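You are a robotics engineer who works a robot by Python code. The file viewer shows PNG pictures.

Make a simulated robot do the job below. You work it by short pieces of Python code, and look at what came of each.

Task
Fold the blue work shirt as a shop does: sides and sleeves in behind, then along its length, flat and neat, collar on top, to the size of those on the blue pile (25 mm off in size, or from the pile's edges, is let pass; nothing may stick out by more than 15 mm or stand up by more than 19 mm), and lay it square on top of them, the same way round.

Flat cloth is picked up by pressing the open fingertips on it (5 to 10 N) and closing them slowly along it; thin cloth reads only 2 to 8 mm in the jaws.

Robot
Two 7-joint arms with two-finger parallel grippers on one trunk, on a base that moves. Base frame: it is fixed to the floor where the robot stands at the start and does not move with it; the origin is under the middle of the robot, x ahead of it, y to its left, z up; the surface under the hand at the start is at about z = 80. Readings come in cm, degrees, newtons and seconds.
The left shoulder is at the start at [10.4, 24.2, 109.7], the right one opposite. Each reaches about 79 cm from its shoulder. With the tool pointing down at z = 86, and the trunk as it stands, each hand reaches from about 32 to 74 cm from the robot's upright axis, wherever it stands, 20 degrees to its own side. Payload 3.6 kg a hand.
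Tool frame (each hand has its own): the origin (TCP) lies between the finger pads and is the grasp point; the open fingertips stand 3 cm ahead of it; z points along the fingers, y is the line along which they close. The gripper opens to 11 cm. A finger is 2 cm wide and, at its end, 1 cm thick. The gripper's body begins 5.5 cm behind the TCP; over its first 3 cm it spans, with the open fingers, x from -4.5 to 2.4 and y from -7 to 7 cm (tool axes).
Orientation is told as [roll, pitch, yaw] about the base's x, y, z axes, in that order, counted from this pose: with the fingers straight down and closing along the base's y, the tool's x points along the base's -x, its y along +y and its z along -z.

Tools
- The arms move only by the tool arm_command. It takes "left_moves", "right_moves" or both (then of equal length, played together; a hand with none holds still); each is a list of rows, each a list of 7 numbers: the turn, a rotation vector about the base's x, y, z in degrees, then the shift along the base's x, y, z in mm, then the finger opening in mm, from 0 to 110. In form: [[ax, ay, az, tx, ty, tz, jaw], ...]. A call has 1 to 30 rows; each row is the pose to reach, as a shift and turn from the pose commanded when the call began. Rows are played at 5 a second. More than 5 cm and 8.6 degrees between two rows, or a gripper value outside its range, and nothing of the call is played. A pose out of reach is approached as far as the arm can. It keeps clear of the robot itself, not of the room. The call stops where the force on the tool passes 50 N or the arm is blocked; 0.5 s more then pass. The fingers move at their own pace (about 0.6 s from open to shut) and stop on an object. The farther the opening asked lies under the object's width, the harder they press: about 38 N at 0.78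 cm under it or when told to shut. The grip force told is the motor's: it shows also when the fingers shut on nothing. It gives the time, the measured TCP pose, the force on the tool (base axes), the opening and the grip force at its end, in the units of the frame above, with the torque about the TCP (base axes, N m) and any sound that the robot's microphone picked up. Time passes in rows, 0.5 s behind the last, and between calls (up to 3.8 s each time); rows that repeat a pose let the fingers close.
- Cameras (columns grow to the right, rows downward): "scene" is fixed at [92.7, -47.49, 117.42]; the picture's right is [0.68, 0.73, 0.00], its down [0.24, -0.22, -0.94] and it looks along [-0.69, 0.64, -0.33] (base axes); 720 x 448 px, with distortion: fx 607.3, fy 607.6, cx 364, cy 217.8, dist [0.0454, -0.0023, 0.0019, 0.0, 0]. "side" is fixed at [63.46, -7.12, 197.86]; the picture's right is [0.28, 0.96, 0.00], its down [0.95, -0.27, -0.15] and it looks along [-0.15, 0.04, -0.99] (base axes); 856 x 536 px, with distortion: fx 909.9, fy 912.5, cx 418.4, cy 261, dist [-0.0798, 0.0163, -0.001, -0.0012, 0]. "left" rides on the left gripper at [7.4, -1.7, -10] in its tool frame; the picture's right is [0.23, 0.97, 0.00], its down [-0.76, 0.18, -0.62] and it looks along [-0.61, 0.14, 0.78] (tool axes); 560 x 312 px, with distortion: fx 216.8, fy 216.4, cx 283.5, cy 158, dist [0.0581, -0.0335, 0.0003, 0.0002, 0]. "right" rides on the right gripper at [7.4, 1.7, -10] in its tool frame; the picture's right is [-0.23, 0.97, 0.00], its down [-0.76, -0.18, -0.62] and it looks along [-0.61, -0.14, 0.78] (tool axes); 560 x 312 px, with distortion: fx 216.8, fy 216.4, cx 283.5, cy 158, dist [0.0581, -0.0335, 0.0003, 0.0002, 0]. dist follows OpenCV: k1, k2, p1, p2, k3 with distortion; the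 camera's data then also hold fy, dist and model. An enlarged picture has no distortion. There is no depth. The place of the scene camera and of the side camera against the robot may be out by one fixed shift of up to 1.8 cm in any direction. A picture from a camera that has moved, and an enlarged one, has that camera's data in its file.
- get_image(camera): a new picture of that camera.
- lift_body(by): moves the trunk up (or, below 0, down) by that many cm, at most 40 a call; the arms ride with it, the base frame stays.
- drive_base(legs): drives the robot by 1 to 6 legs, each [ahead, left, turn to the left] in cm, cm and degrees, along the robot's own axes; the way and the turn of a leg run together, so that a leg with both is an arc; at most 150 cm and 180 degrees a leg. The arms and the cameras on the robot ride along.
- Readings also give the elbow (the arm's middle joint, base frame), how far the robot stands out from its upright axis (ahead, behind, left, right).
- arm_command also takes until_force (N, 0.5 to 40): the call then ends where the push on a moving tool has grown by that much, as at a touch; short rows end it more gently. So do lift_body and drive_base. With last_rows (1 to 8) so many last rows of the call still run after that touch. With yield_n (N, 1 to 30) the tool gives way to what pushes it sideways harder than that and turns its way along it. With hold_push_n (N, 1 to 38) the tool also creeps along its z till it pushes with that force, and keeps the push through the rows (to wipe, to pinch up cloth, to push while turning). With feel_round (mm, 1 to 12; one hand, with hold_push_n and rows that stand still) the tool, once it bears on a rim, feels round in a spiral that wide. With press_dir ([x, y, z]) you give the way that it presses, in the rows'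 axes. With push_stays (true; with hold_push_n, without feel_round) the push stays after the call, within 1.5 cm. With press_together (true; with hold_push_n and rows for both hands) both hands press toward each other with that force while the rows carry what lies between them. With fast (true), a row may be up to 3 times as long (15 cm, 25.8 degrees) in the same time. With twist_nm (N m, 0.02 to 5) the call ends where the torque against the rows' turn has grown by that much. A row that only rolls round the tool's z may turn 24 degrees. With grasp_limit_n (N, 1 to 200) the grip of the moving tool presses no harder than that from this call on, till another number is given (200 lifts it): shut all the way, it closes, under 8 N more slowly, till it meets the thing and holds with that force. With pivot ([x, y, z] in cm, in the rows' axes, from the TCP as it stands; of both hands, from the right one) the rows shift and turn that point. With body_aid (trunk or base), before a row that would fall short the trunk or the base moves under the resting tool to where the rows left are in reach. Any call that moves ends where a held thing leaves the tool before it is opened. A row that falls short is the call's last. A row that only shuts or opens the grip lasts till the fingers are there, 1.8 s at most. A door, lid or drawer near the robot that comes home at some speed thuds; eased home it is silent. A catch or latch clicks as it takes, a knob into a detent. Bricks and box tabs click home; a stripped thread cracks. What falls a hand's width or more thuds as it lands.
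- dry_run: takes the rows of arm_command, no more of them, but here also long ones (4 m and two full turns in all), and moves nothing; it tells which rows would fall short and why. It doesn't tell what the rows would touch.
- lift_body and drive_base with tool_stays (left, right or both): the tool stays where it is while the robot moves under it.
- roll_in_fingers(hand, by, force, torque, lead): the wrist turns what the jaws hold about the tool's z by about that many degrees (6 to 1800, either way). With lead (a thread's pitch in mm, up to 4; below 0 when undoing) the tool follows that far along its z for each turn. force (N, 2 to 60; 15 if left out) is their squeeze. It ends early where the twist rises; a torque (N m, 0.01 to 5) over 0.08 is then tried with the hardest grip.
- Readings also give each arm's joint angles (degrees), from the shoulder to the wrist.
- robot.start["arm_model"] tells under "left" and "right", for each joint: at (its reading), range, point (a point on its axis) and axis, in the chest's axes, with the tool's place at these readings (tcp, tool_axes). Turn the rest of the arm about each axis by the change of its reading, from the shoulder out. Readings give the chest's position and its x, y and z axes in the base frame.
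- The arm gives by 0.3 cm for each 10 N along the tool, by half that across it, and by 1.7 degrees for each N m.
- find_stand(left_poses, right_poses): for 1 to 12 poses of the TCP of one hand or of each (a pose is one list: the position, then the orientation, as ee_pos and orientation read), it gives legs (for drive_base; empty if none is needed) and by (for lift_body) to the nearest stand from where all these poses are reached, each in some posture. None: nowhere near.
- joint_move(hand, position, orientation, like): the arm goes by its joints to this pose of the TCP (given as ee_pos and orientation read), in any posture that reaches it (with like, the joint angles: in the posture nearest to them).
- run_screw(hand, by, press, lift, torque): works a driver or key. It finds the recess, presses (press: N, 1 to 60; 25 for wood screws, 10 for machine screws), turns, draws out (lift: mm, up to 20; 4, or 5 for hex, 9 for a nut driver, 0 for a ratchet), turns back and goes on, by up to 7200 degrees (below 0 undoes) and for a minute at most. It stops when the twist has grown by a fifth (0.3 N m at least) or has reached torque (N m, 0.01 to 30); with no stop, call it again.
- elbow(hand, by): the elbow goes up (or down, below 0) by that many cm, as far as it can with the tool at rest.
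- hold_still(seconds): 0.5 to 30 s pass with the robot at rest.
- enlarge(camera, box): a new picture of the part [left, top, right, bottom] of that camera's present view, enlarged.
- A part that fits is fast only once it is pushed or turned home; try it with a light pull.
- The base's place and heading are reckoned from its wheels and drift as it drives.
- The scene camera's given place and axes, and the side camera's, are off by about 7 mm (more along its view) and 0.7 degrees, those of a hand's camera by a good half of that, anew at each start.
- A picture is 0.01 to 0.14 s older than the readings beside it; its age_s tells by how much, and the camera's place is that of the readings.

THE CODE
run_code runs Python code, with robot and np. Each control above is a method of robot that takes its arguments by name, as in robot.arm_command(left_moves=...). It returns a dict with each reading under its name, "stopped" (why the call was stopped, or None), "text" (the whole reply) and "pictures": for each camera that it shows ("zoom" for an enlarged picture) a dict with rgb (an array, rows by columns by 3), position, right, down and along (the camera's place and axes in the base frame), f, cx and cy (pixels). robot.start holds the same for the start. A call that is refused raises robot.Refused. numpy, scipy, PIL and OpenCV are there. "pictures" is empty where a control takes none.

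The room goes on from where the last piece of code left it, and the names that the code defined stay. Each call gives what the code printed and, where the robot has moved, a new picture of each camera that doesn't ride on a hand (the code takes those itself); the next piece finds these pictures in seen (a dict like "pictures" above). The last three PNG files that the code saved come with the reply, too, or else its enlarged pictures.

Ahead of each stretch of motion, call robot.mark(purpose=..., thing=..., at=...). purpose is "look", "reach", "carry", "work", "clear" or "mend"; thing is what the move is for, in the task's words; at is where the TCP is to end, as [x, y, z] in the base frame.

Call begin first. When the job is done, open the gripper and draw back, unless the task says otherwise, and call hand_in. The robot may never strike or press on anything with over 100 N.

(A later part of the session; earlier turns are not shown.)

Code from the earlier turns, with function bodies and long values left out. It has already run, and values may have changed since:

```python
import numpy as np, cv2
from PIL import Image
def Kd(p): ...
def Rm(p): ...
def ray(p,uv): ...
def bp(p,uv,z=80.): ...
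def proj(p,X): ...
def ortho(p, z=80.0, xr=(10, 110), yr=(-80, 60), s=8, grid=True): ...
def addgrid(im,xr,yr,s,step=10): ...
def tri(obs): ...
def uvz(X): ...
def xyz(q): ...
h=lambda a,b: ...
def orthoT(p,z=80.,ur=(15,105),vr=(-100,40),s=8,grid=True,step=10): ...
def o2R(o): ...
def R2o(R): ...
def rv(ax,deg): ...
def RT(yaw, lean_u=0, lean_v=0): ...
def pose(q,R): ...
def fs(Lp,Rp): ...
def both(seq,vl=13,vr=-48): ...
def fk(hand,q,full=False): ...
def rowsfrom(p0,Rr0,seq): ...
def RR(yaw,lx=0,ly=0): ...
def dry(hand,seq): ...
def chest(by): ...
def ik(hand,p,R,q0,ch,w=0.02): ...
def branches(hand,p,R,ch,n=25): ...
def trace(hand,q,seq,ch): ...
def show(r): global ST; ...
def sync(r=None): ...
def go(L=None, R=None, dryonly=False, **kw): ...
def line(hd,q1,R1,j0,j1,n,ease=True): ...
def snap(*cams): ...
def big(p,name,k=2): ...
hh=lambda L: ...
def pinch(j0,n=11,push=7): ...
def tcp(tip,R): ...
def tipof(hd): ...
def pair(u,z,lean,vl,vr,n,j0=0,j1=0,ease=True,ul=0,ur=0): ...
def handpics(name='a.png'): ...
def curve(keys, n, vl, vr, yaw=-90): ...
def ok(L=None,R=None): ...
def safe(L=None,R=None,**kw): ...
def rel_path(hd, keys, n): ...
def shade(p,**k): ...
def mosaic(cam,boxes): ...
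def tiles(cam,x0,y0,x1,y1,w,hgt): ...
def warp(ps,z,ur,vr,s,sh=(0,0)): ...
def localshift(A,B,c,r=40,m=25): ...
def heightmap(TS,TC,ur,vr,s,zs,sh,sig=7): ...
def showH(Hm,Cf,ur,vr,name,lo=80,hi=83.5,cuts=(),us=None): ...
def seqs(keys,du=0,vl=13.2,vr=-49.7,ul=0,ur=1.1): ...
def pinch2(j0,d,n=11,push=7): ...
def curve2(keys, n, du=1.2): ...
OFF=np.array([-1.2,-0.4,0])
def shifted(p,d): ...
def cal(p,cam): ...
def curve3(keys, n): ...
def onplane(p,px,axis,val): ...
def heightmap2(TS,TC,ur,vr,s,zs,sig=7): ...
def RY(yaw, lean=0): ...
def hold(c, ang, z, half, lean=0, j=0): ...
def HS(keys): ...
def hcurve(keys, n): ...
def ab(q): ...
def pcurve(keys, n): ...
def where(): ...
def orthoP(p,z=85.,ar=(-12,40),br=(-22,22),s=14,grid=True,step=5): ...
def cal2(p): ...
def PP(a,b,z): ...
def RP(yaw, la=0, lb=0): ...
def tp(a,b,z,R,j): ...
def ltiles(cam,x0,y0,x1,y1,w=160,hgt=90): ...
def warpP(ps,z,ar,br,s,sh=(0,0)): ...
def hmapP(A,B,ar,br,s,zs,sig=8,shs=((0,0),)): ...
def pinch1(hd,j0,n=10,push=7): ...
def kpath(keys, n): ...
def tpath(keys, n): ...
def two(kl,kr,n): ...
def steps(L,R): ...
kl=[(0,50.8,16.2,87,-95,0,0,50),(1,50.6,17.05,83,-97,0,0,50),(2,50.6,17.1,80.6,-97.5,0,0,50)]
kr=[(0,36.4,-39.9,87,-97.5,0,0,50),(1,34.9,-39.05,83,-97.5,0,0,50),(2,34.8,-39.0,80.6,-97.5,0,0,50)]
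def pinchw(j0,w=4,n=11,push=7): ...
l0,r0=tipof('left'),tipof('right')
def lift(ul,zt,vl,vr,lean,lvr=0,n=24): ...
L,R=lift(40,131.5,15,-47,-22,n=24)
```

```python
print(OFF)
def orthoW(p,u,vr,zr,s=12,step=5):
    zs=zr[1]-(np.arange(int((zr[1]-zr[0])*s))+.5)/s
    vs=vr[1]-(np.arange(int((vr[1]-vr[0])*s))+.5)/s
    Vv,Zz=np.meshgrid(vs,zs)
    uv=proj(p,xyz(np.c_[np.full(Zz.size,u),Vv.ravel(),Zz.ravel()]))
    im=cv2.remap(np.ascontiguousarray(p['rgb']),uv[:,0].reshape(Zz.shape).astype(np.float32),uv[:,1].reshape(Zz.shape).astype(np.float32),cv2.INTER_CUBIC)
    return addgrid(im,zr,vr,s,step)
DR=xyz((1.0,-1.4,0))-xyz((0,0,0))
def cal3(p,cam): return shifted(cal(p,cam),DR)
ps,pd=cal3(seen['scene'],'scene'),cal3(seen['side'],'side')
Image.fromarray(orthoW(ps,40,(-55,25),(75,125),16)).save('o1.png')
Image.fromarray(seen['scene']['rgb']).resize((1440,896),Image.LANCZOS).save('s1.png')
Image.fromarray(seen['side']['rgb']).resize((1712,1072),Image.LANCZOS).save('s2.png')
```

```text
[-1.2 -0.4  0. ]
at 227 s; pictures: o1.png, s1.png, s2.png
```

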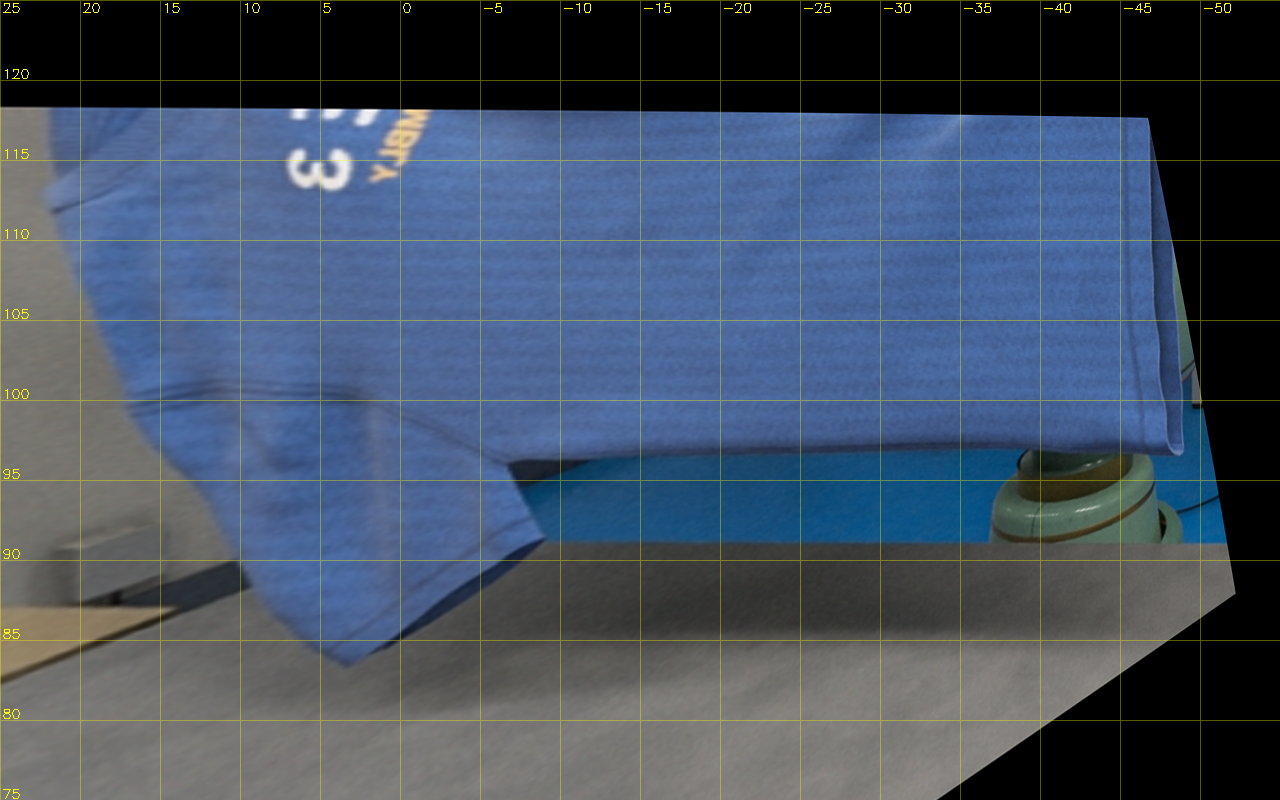

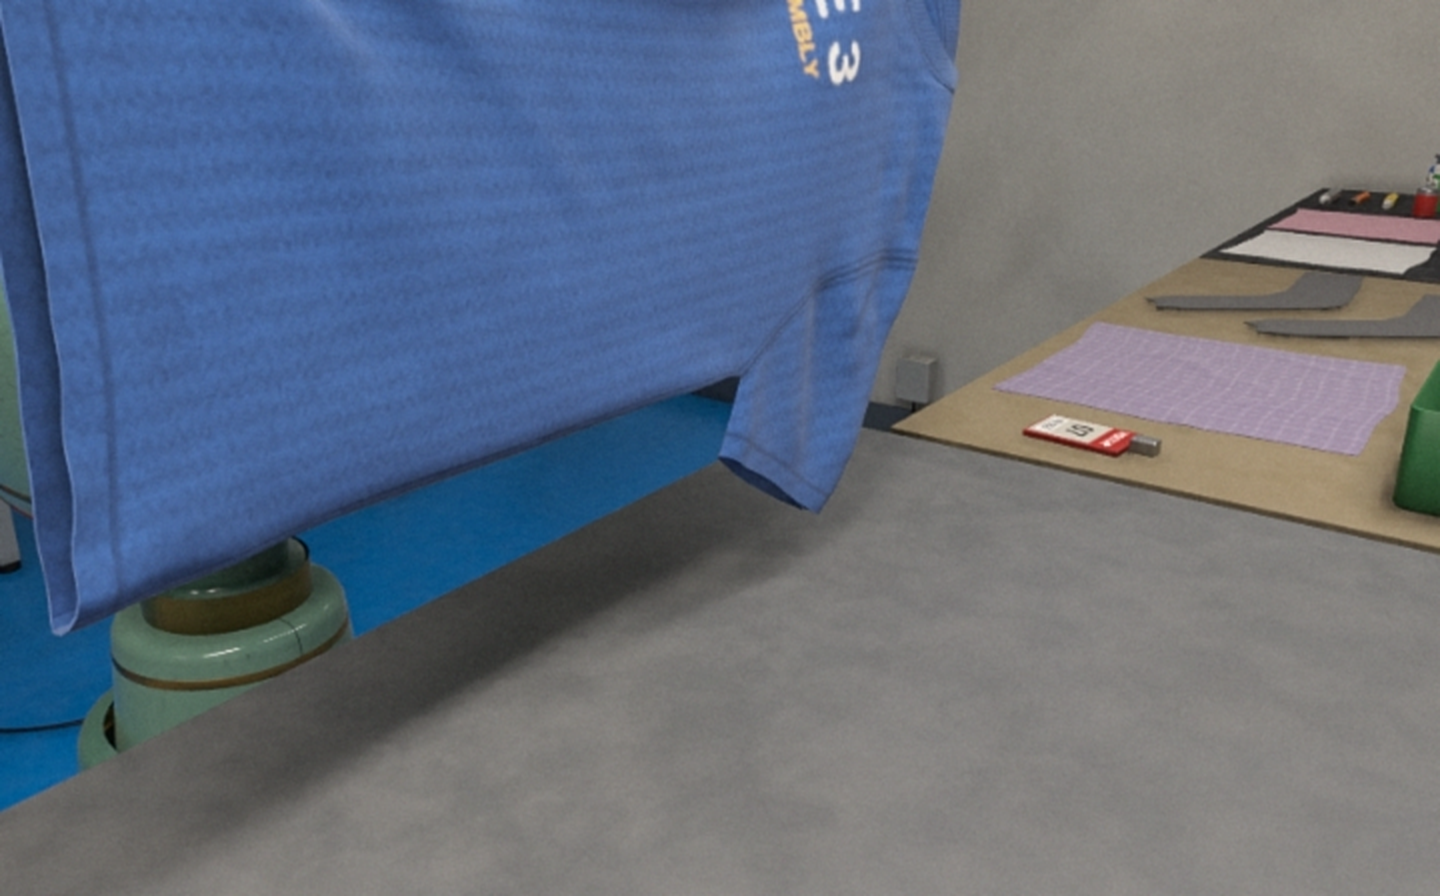

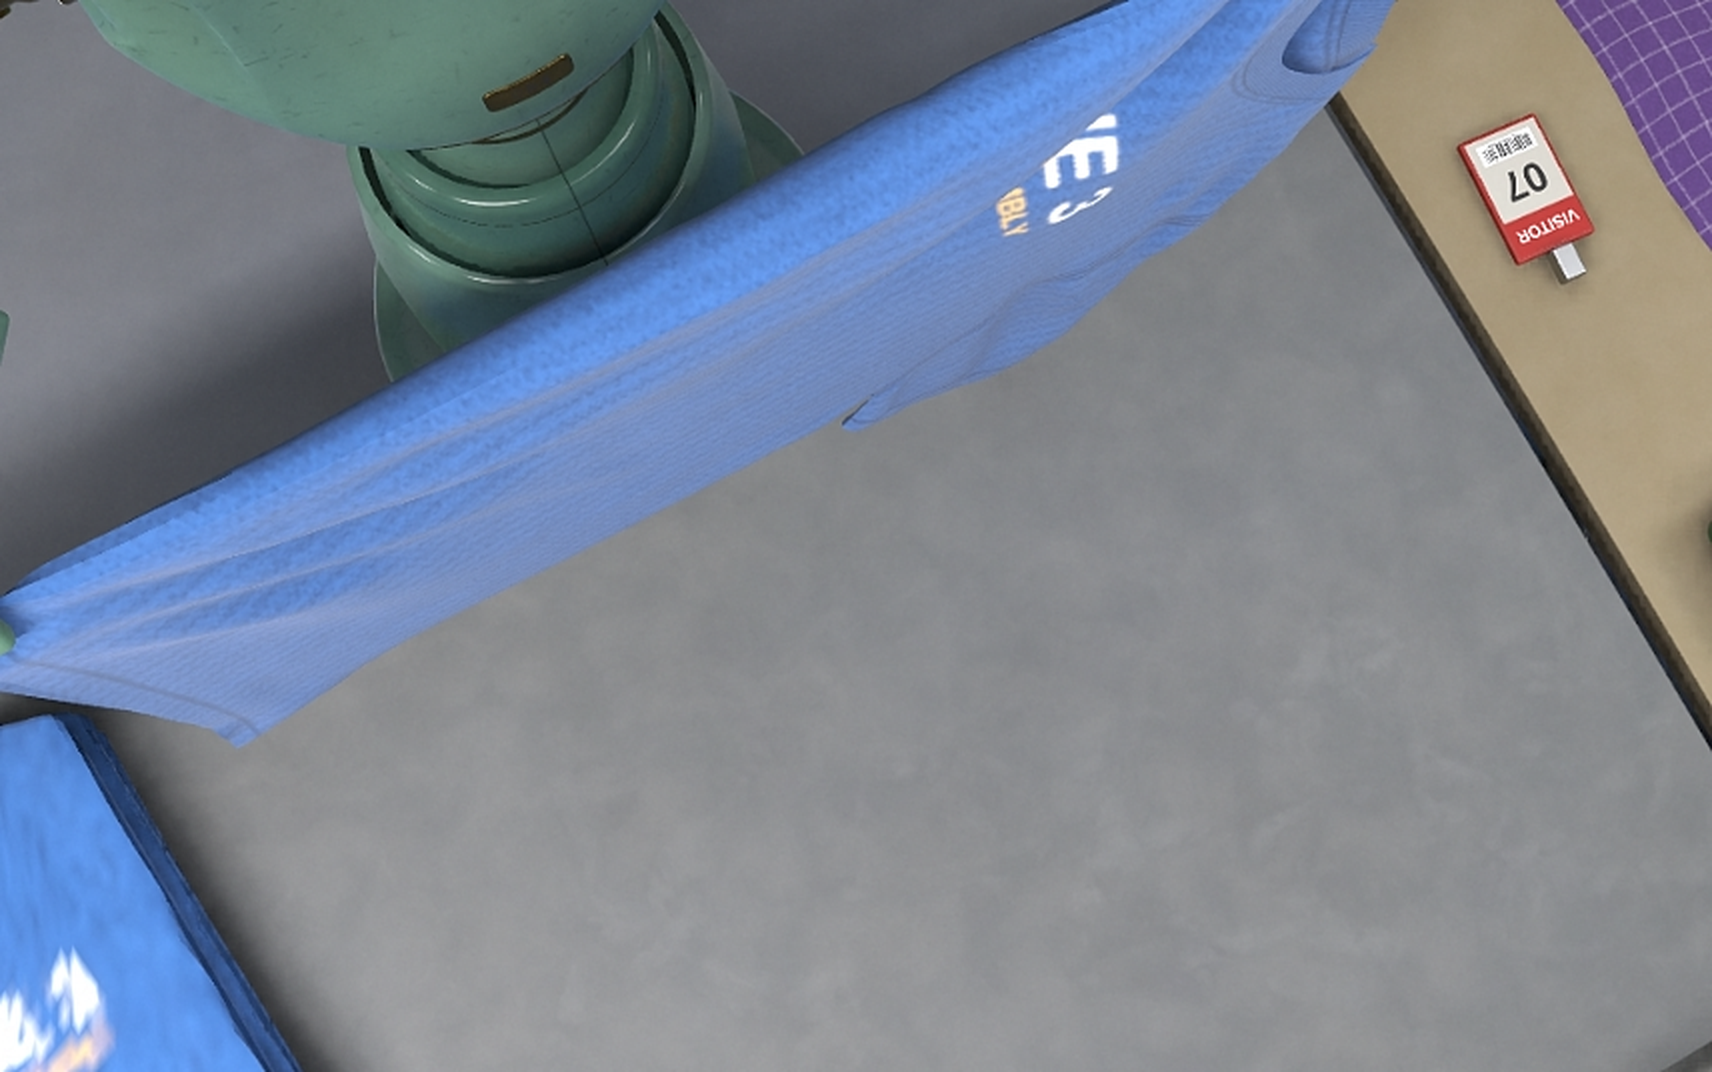

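```python
DR=np.array((1.0,-1.4,0))
def cal3(p,cam): return shifted(cal(p,cam),DR)
k=[(0,40,131.5,-22,0,15,-47,0),(0.8,40.3,128.7,-22,0,15.3,-47.4,0),(2,45,125.2,-21,0,15.4,-47.6,0),(4,53,116.5,-19,0,15.4,-47.6,0),(5.2,57.6,113,-17,0,15.4,-47.6,0),(6.4,62,108.6,-14,0,15.4,-47.6,0),(7.5,64.8,105.6,-12,0,15.4,-47.6,0)]
L,R=curve3(k,26); print(steps(L,R))
robot.mark(purpose='work',thing='blue work shirt',at=[float(x) for x in xyz(L[-1][0])])
r=safe(L,R)
Q=snap('side','scene'); H=snap('left','right')
Image.fromarray(orthoT(cal3(Q['side'],'side'),80.4,(25,80),(-60,28),14,step=5)).save('o1.png')
Image.fromarray(Q['scene']['rgb']).resize((1440,896),Image.LANCZOS).save('s1.png')
Image.fromarray(np.hstack([H['left']['rgb'],H['right']['rgb']])).resize((1680,468),Image.LANCZOS).save('s3.png')
```

```text
[('left', np.float64(1.81), np.float64(0.78)), ('right', np.float64(1.81), np.float64(0.78))]
stopped None clock 233.7
left uvz [ 64.22  15.47 108.2 ] ori [11.7, 0.0, -78.5] F [-0.48 -1.33 -0.5 ] gap 0.36 grip 37.7 q [ 104.   34.  -89.   50.  120. -104.  -41.]
right uvz [ 64.14 -47.67 108.29] ori [11.9, 0.1, -78.2] F [-0.33  0.89  0.9 ] gap 0.31 grip 38.0 q [ 109.   28. -102.   50. -112.   97. -100.]
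base [ -2.47 -17.6 ] 11.2 chest [5.99, -16.96, 120.34]
at 235 s; pictures: scene, side, o1.png, s1.png, s3.png
```

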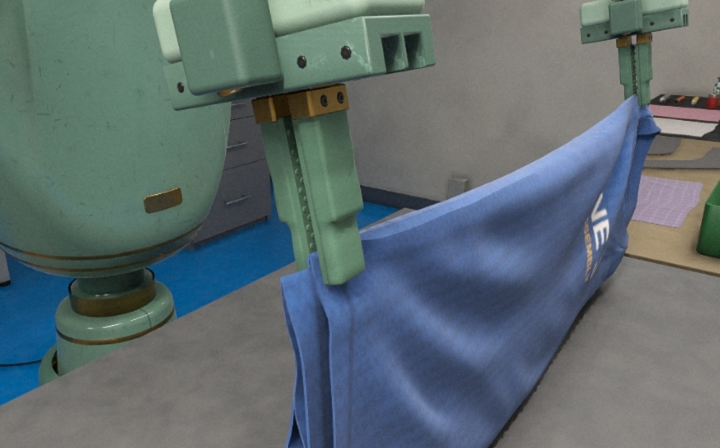

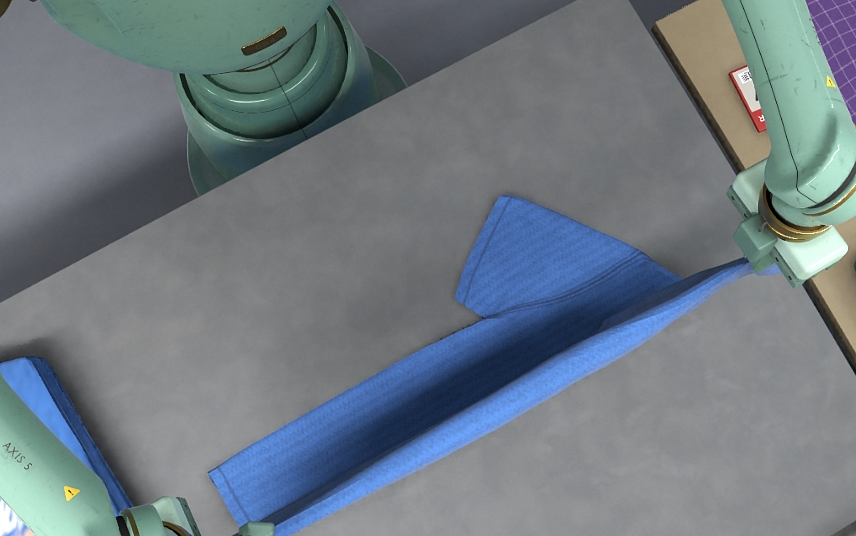

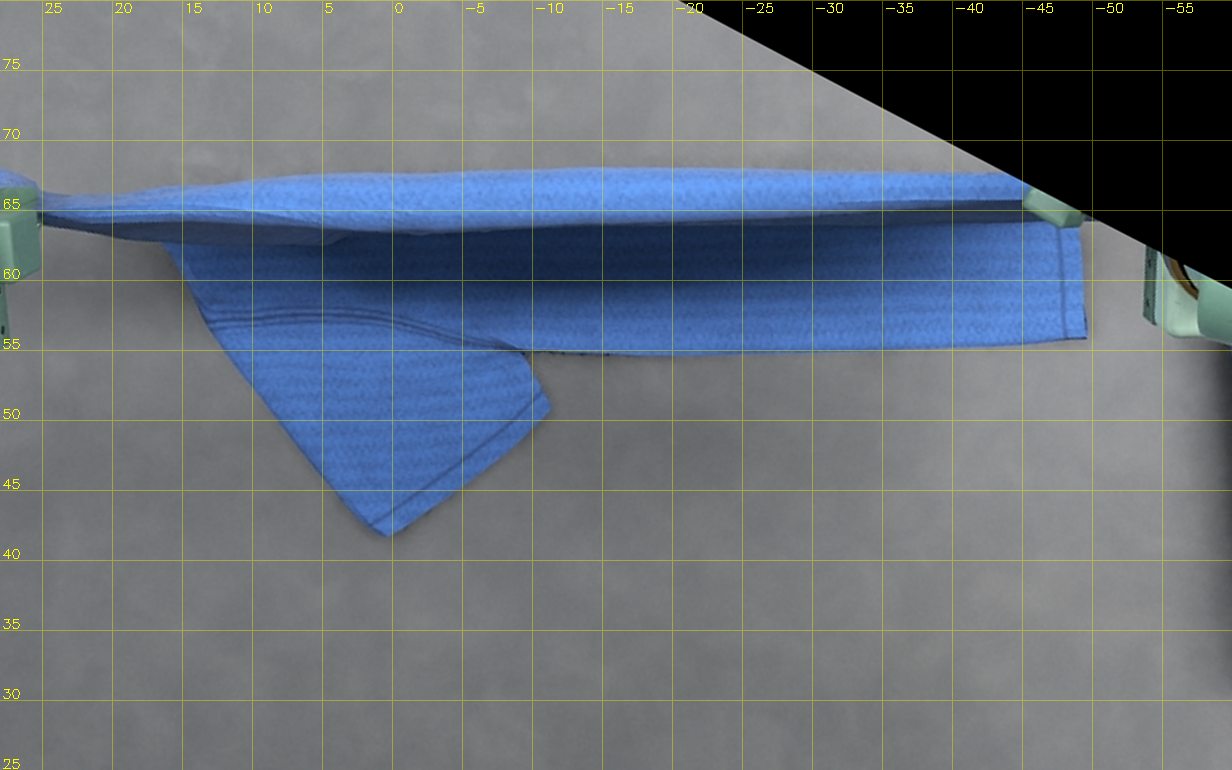

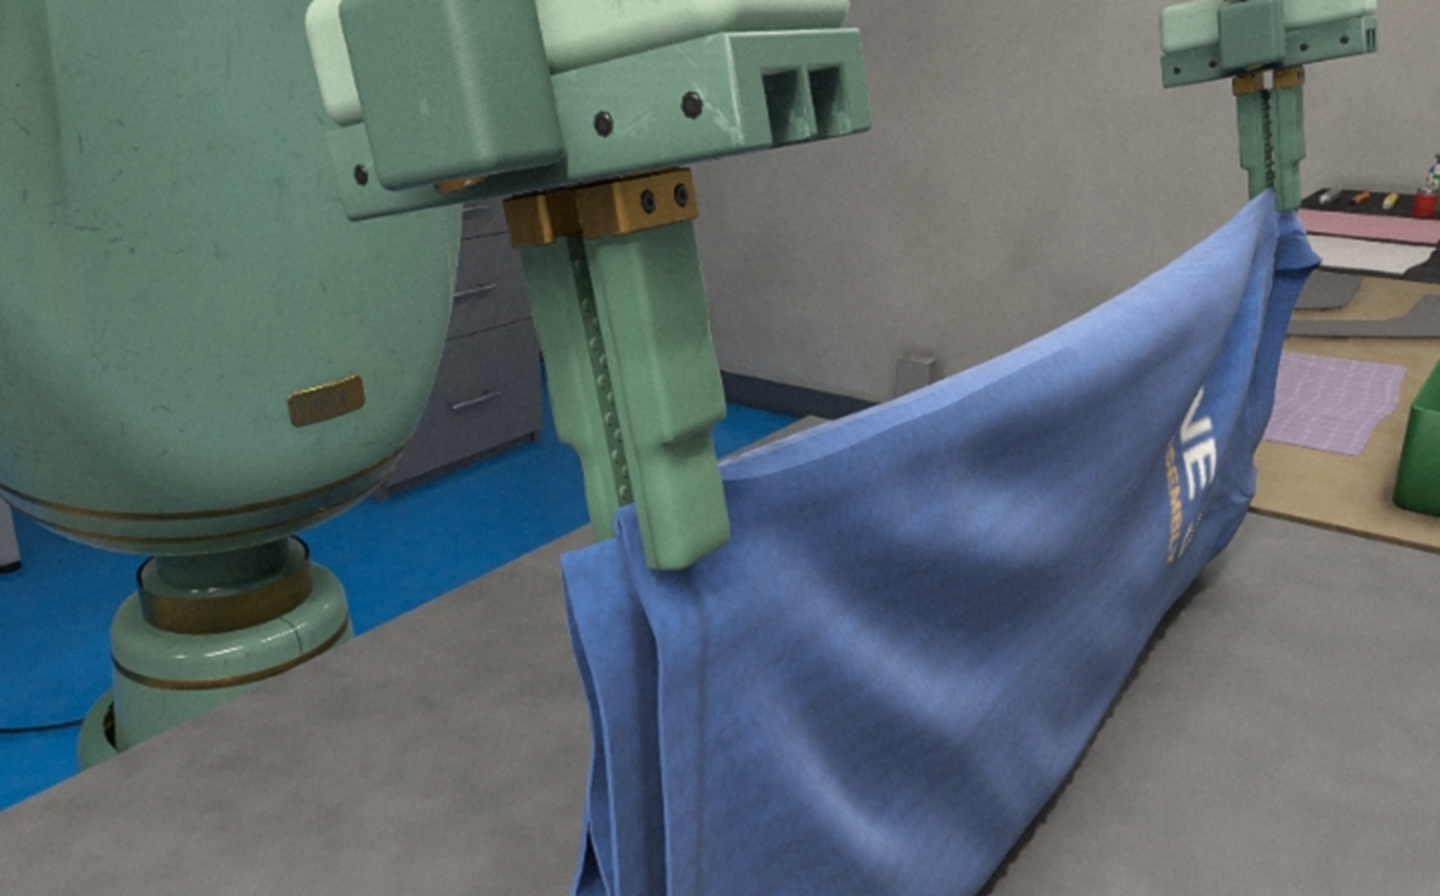

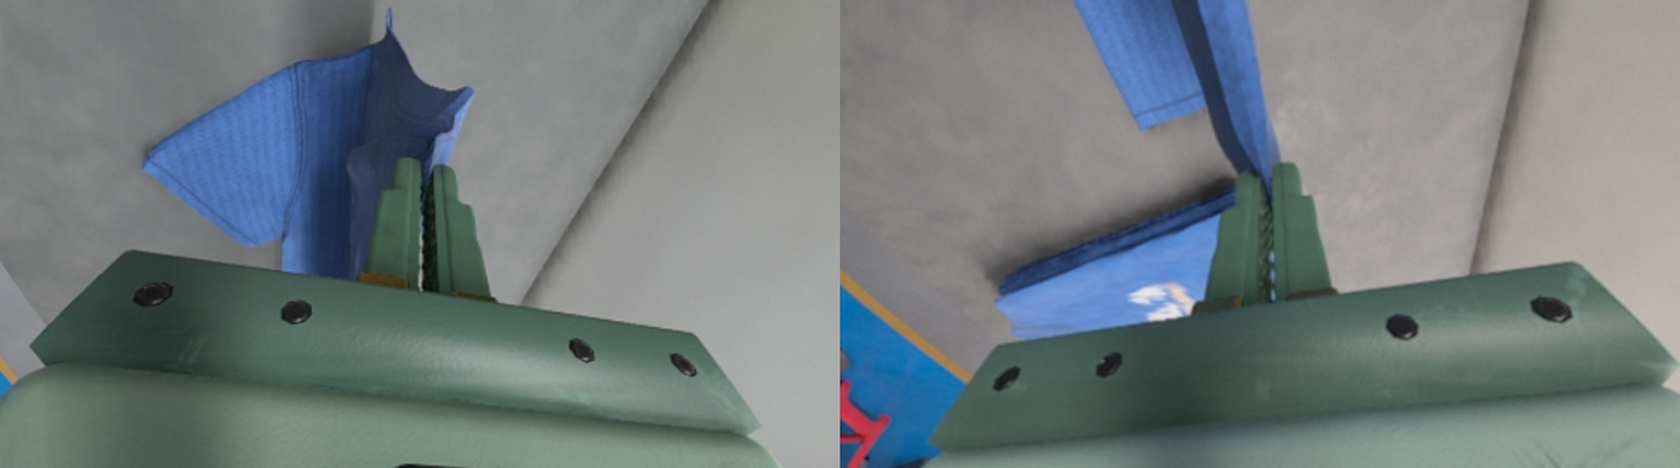

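```python
a=orthoT(H['left'],80.3,(35,75),(-15,25),18,step=5)
b=orthoT(H['right'],80.3,(35,75),(-65,-25),18,step=5)
Image.fromarray(np.hstack([a,b])).save('o2.png')
z=robot.enlarge(camera='right',box=[150,0,350,140])['pictures']['zoom']; Image.fromarray(z['rgb']).save('o3.png')
z=robot.enlarge(camera='left',box=[190,0,370,190])['pictures']['zoom']; Image.fromarray(z['rgb']).save('o1.png')
```

```text
at 235 s; pictures: o2.png, o3.png, o1.png
```

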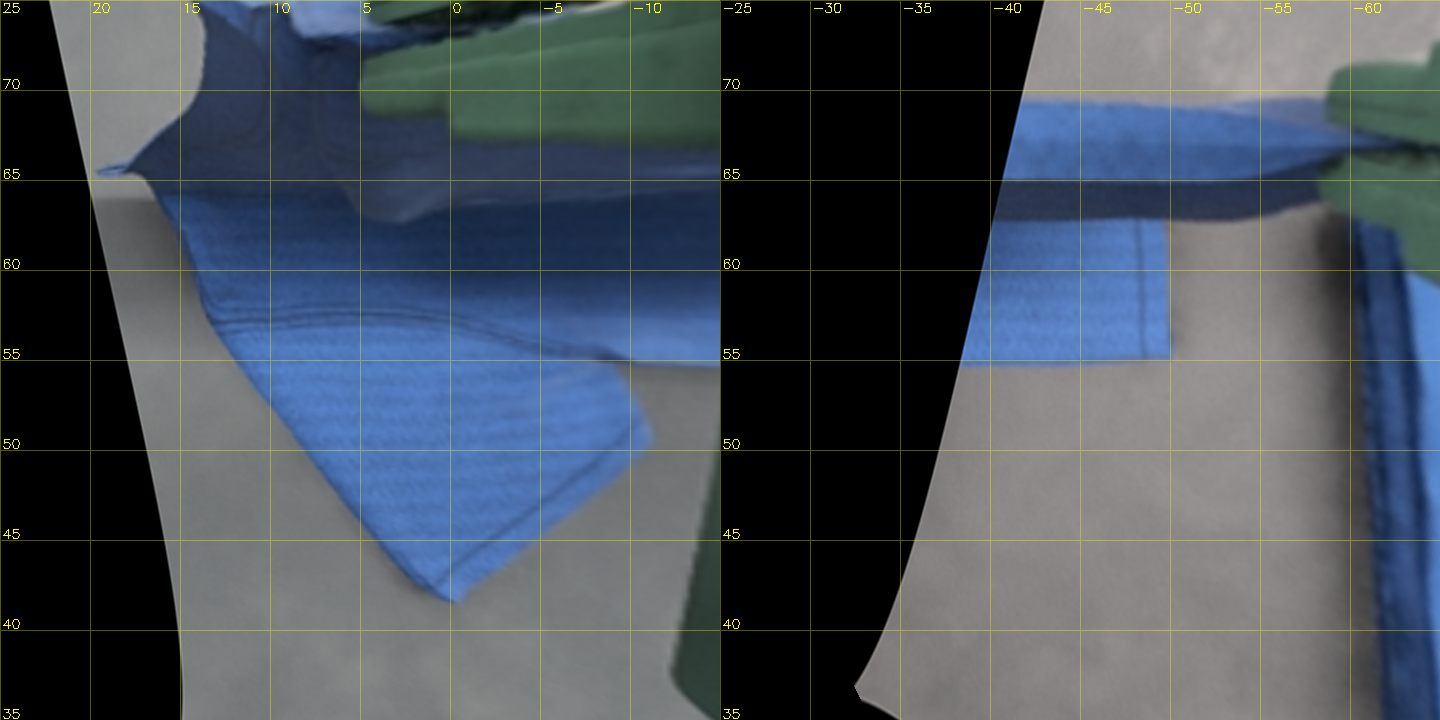

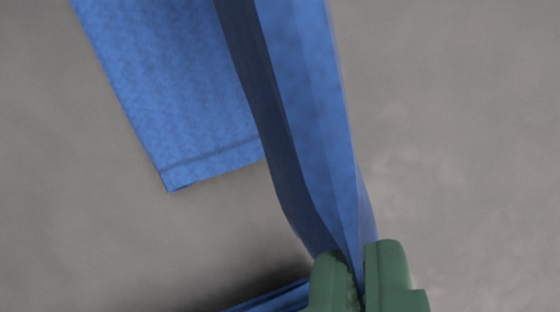

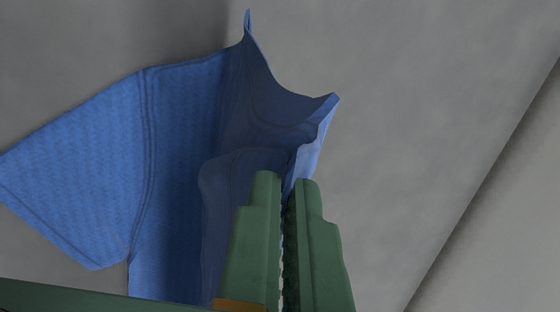

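```python
P=[(64.8,25.6,-12),(63.8,23.0,-13),(59.5,20.6,-15),(55.3,16.8,-18),(51.8,12.8,-21),(49.2,9.8,-23),(46,7.8,-25),(43,5,-26),(41.1,2.6,-27),(40.5,1.6,-27)]
k=[];t=0
for i,(u,h,l) in enumerate(P):
    if i: t+=np.hypot(u-P[i-1][0],h-P[i-1][1])*(1.25 if i in(1,9) else 1)
    k.append((t,u,80+h,l,0,15.5,-47.8,-0.3*i/9))
L,R=curve3(k,28); print(steps(L,R))
robot.mark(purpose='work',thing='blue work shirt',at=[float(x) for x in xyz(L[-1][0])])
r=safe(L,R)
Q=snap('side','scene'); H=snap('left','right')
Image.fromarray(orthoT(cal3(Q['side'],'side'),81,(25,80),(-60,28),14,step=5)).save('o1.png')
Image.fromarray(Q['scene']['rgb']).resize((1440,896),Image.LANCZOS).save('s1.png')
Image.fromarray(np.hstack([H['left']['rgb'],H['right']['rgb']])).resize((1680,468),Image.LANCZOS).save('s3.png')
```

```text
[('left', np.float64(1.44), np.float64(0.75)), ('right', np.float64(1.45), np.float64(0.75))]
NOT RUN: right hand would fall short: row 28 (row 28: joint 5 at its end (1 is at the shoulder); short by 1.1 cm and 0.0 degrees; another posture of the arm reaches the last pose; with body_aid the robot looks for a place from which the rows are in reach)
at 235 s; pictures: scene, side, o1.png, s1.png, s3.png
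```

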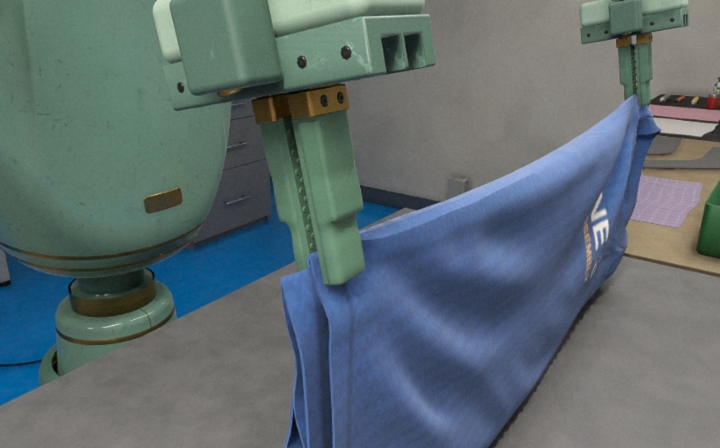

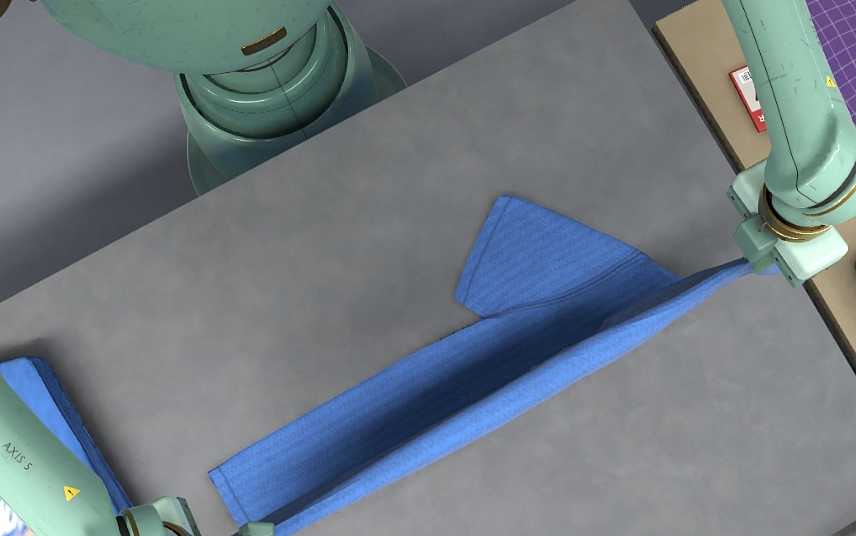

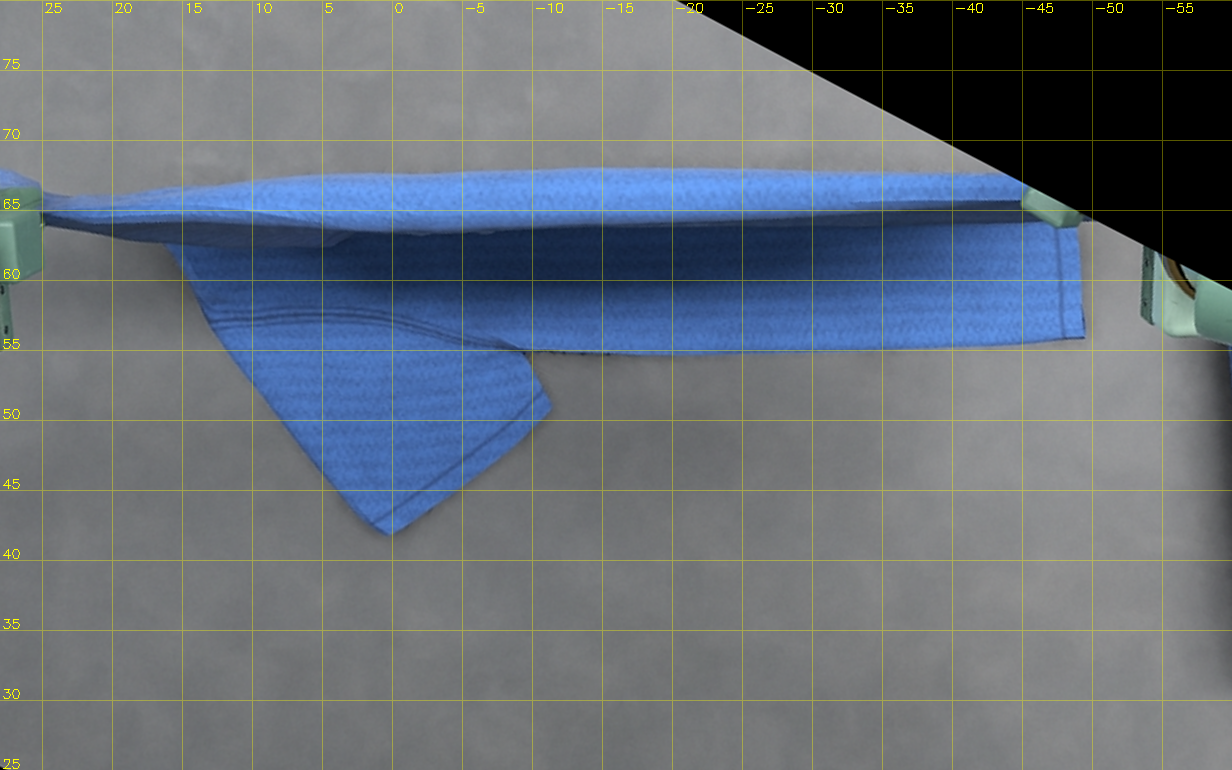

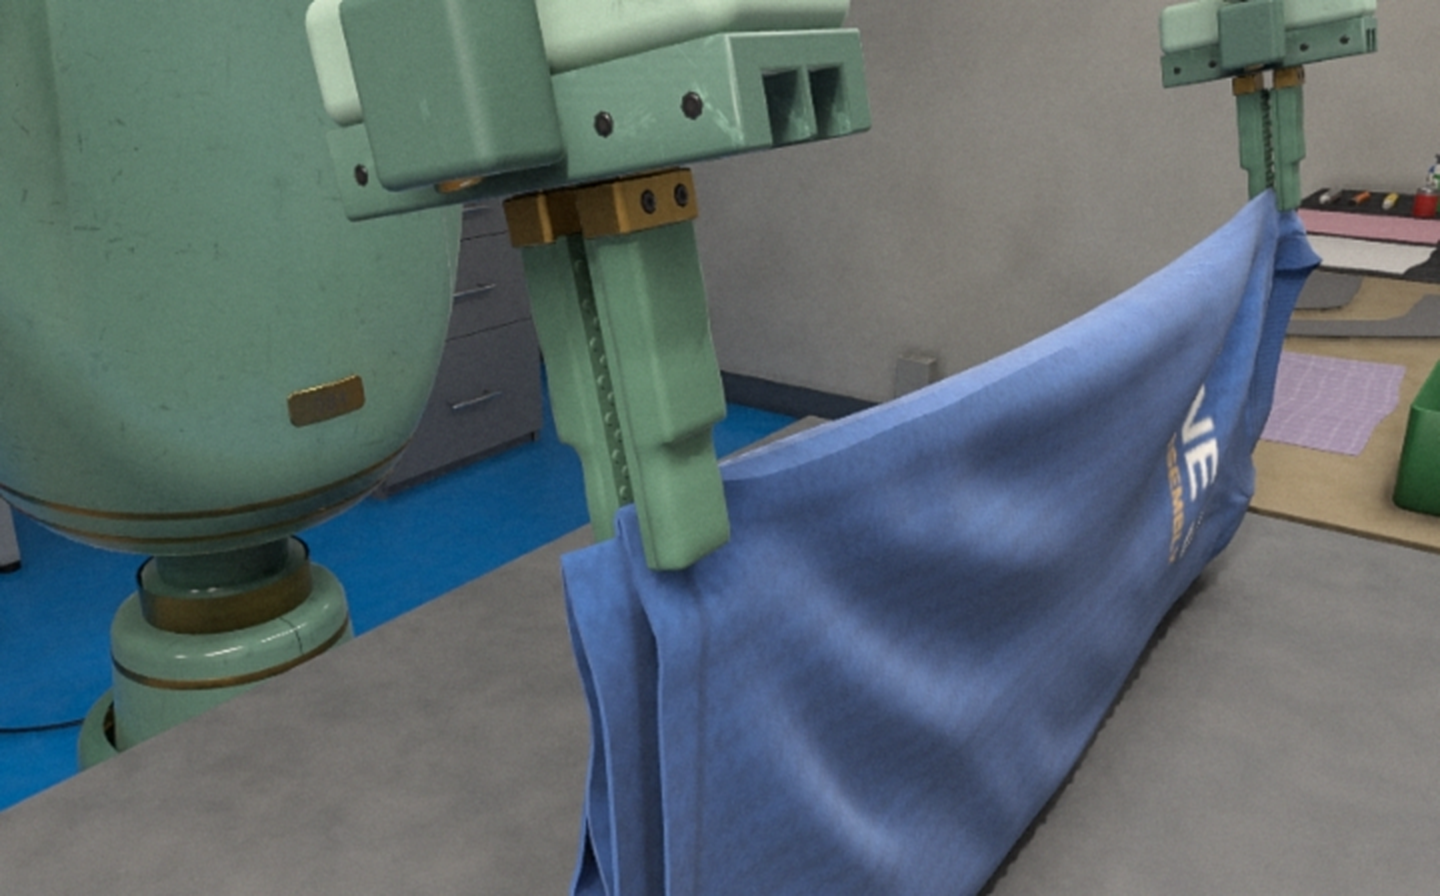

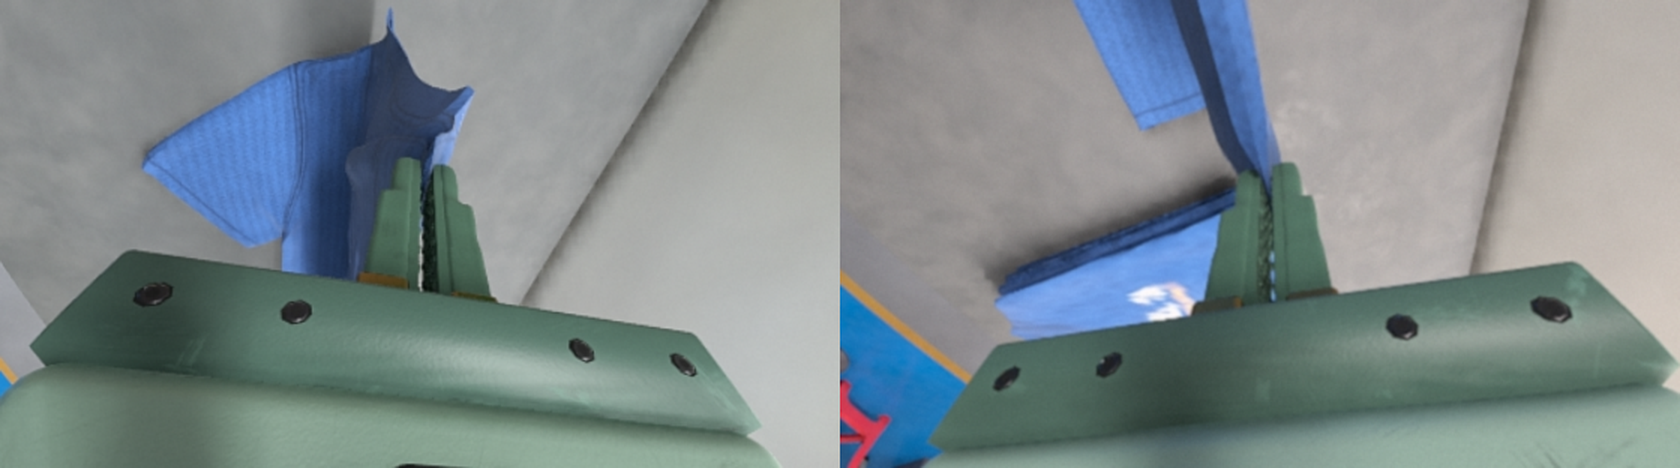

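```python
P=[(64.8,25.6,-12),(63.8,23.0,-13),(59.5,20.6,-15),(55.3,16.8,-18),(51.8,12.8,-21),(49.2,9.8,-23),(46,7.8,-24),(43,5,-23.5),(41.1,2.6,-22.5),(40.5,1.6,-22)]
k=[];t=0
for i,(u,h,l) in enumerate(P):
    if i: t+=np.hypot(u-P[i-1][0],h-P[i-1][1])*(1.25 if i in(1,9) else 1)
    k.append((t,u,80+h,l,0,15.5,-47.8,-0.3*i/9))
L,R=curve3(k,28); print(steps(L,R))
robot.mark(purpose='work',thing='blue work shirt',at=[float(x) for x in xyz(L[-1][0])])
r=safe(L,R)
if r is not None:
    Q=snap('side','scene'); H=snap('left','right')
    Image.fromarray(orthoT(cal3(Q['side'],'side'),81,(25,80),(-60,28),14,step=5)).save('o1.png')
    Image.fromarray(Q['scene']['rgb']).resize((1440,896),Image.LANCZOS).save('s1.png')
    Image.fromarray(np.hstack([H['left']['rgb'],H['right']['rgb']])).resize((1680,468),Image.LANCZOS).save('s3.png')
```

```text
[('left', np.float64(1.44), np.float64(0.73)), ('right', np.float64(1.45), np.float64(0.73))]
stopped None clock 240.7
left uvz [39.41 15.55 84.13] ori [21.5, 0.1, -78.4] F [-0.21 -1.49  0.  ] gap 0.36 grip 37.5 q [  76.   73. -103.  122.   60.  -64.   -6.]
right uvz [ 39.02 -47.83  84.16] ori [22.2, 0.1, -78.2] F [-0.39  0.59  2.3 ] gap 0.31 grip 38.0 q [  80.   66. -108.  123. -159.   68.  -35.]
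base [ -2.47 -17.6 ] 11.2 chest [5.97, -16.96, 120.31]
at 241 s; pictures: scene, side, o1.png, s1.png, s3.png
```

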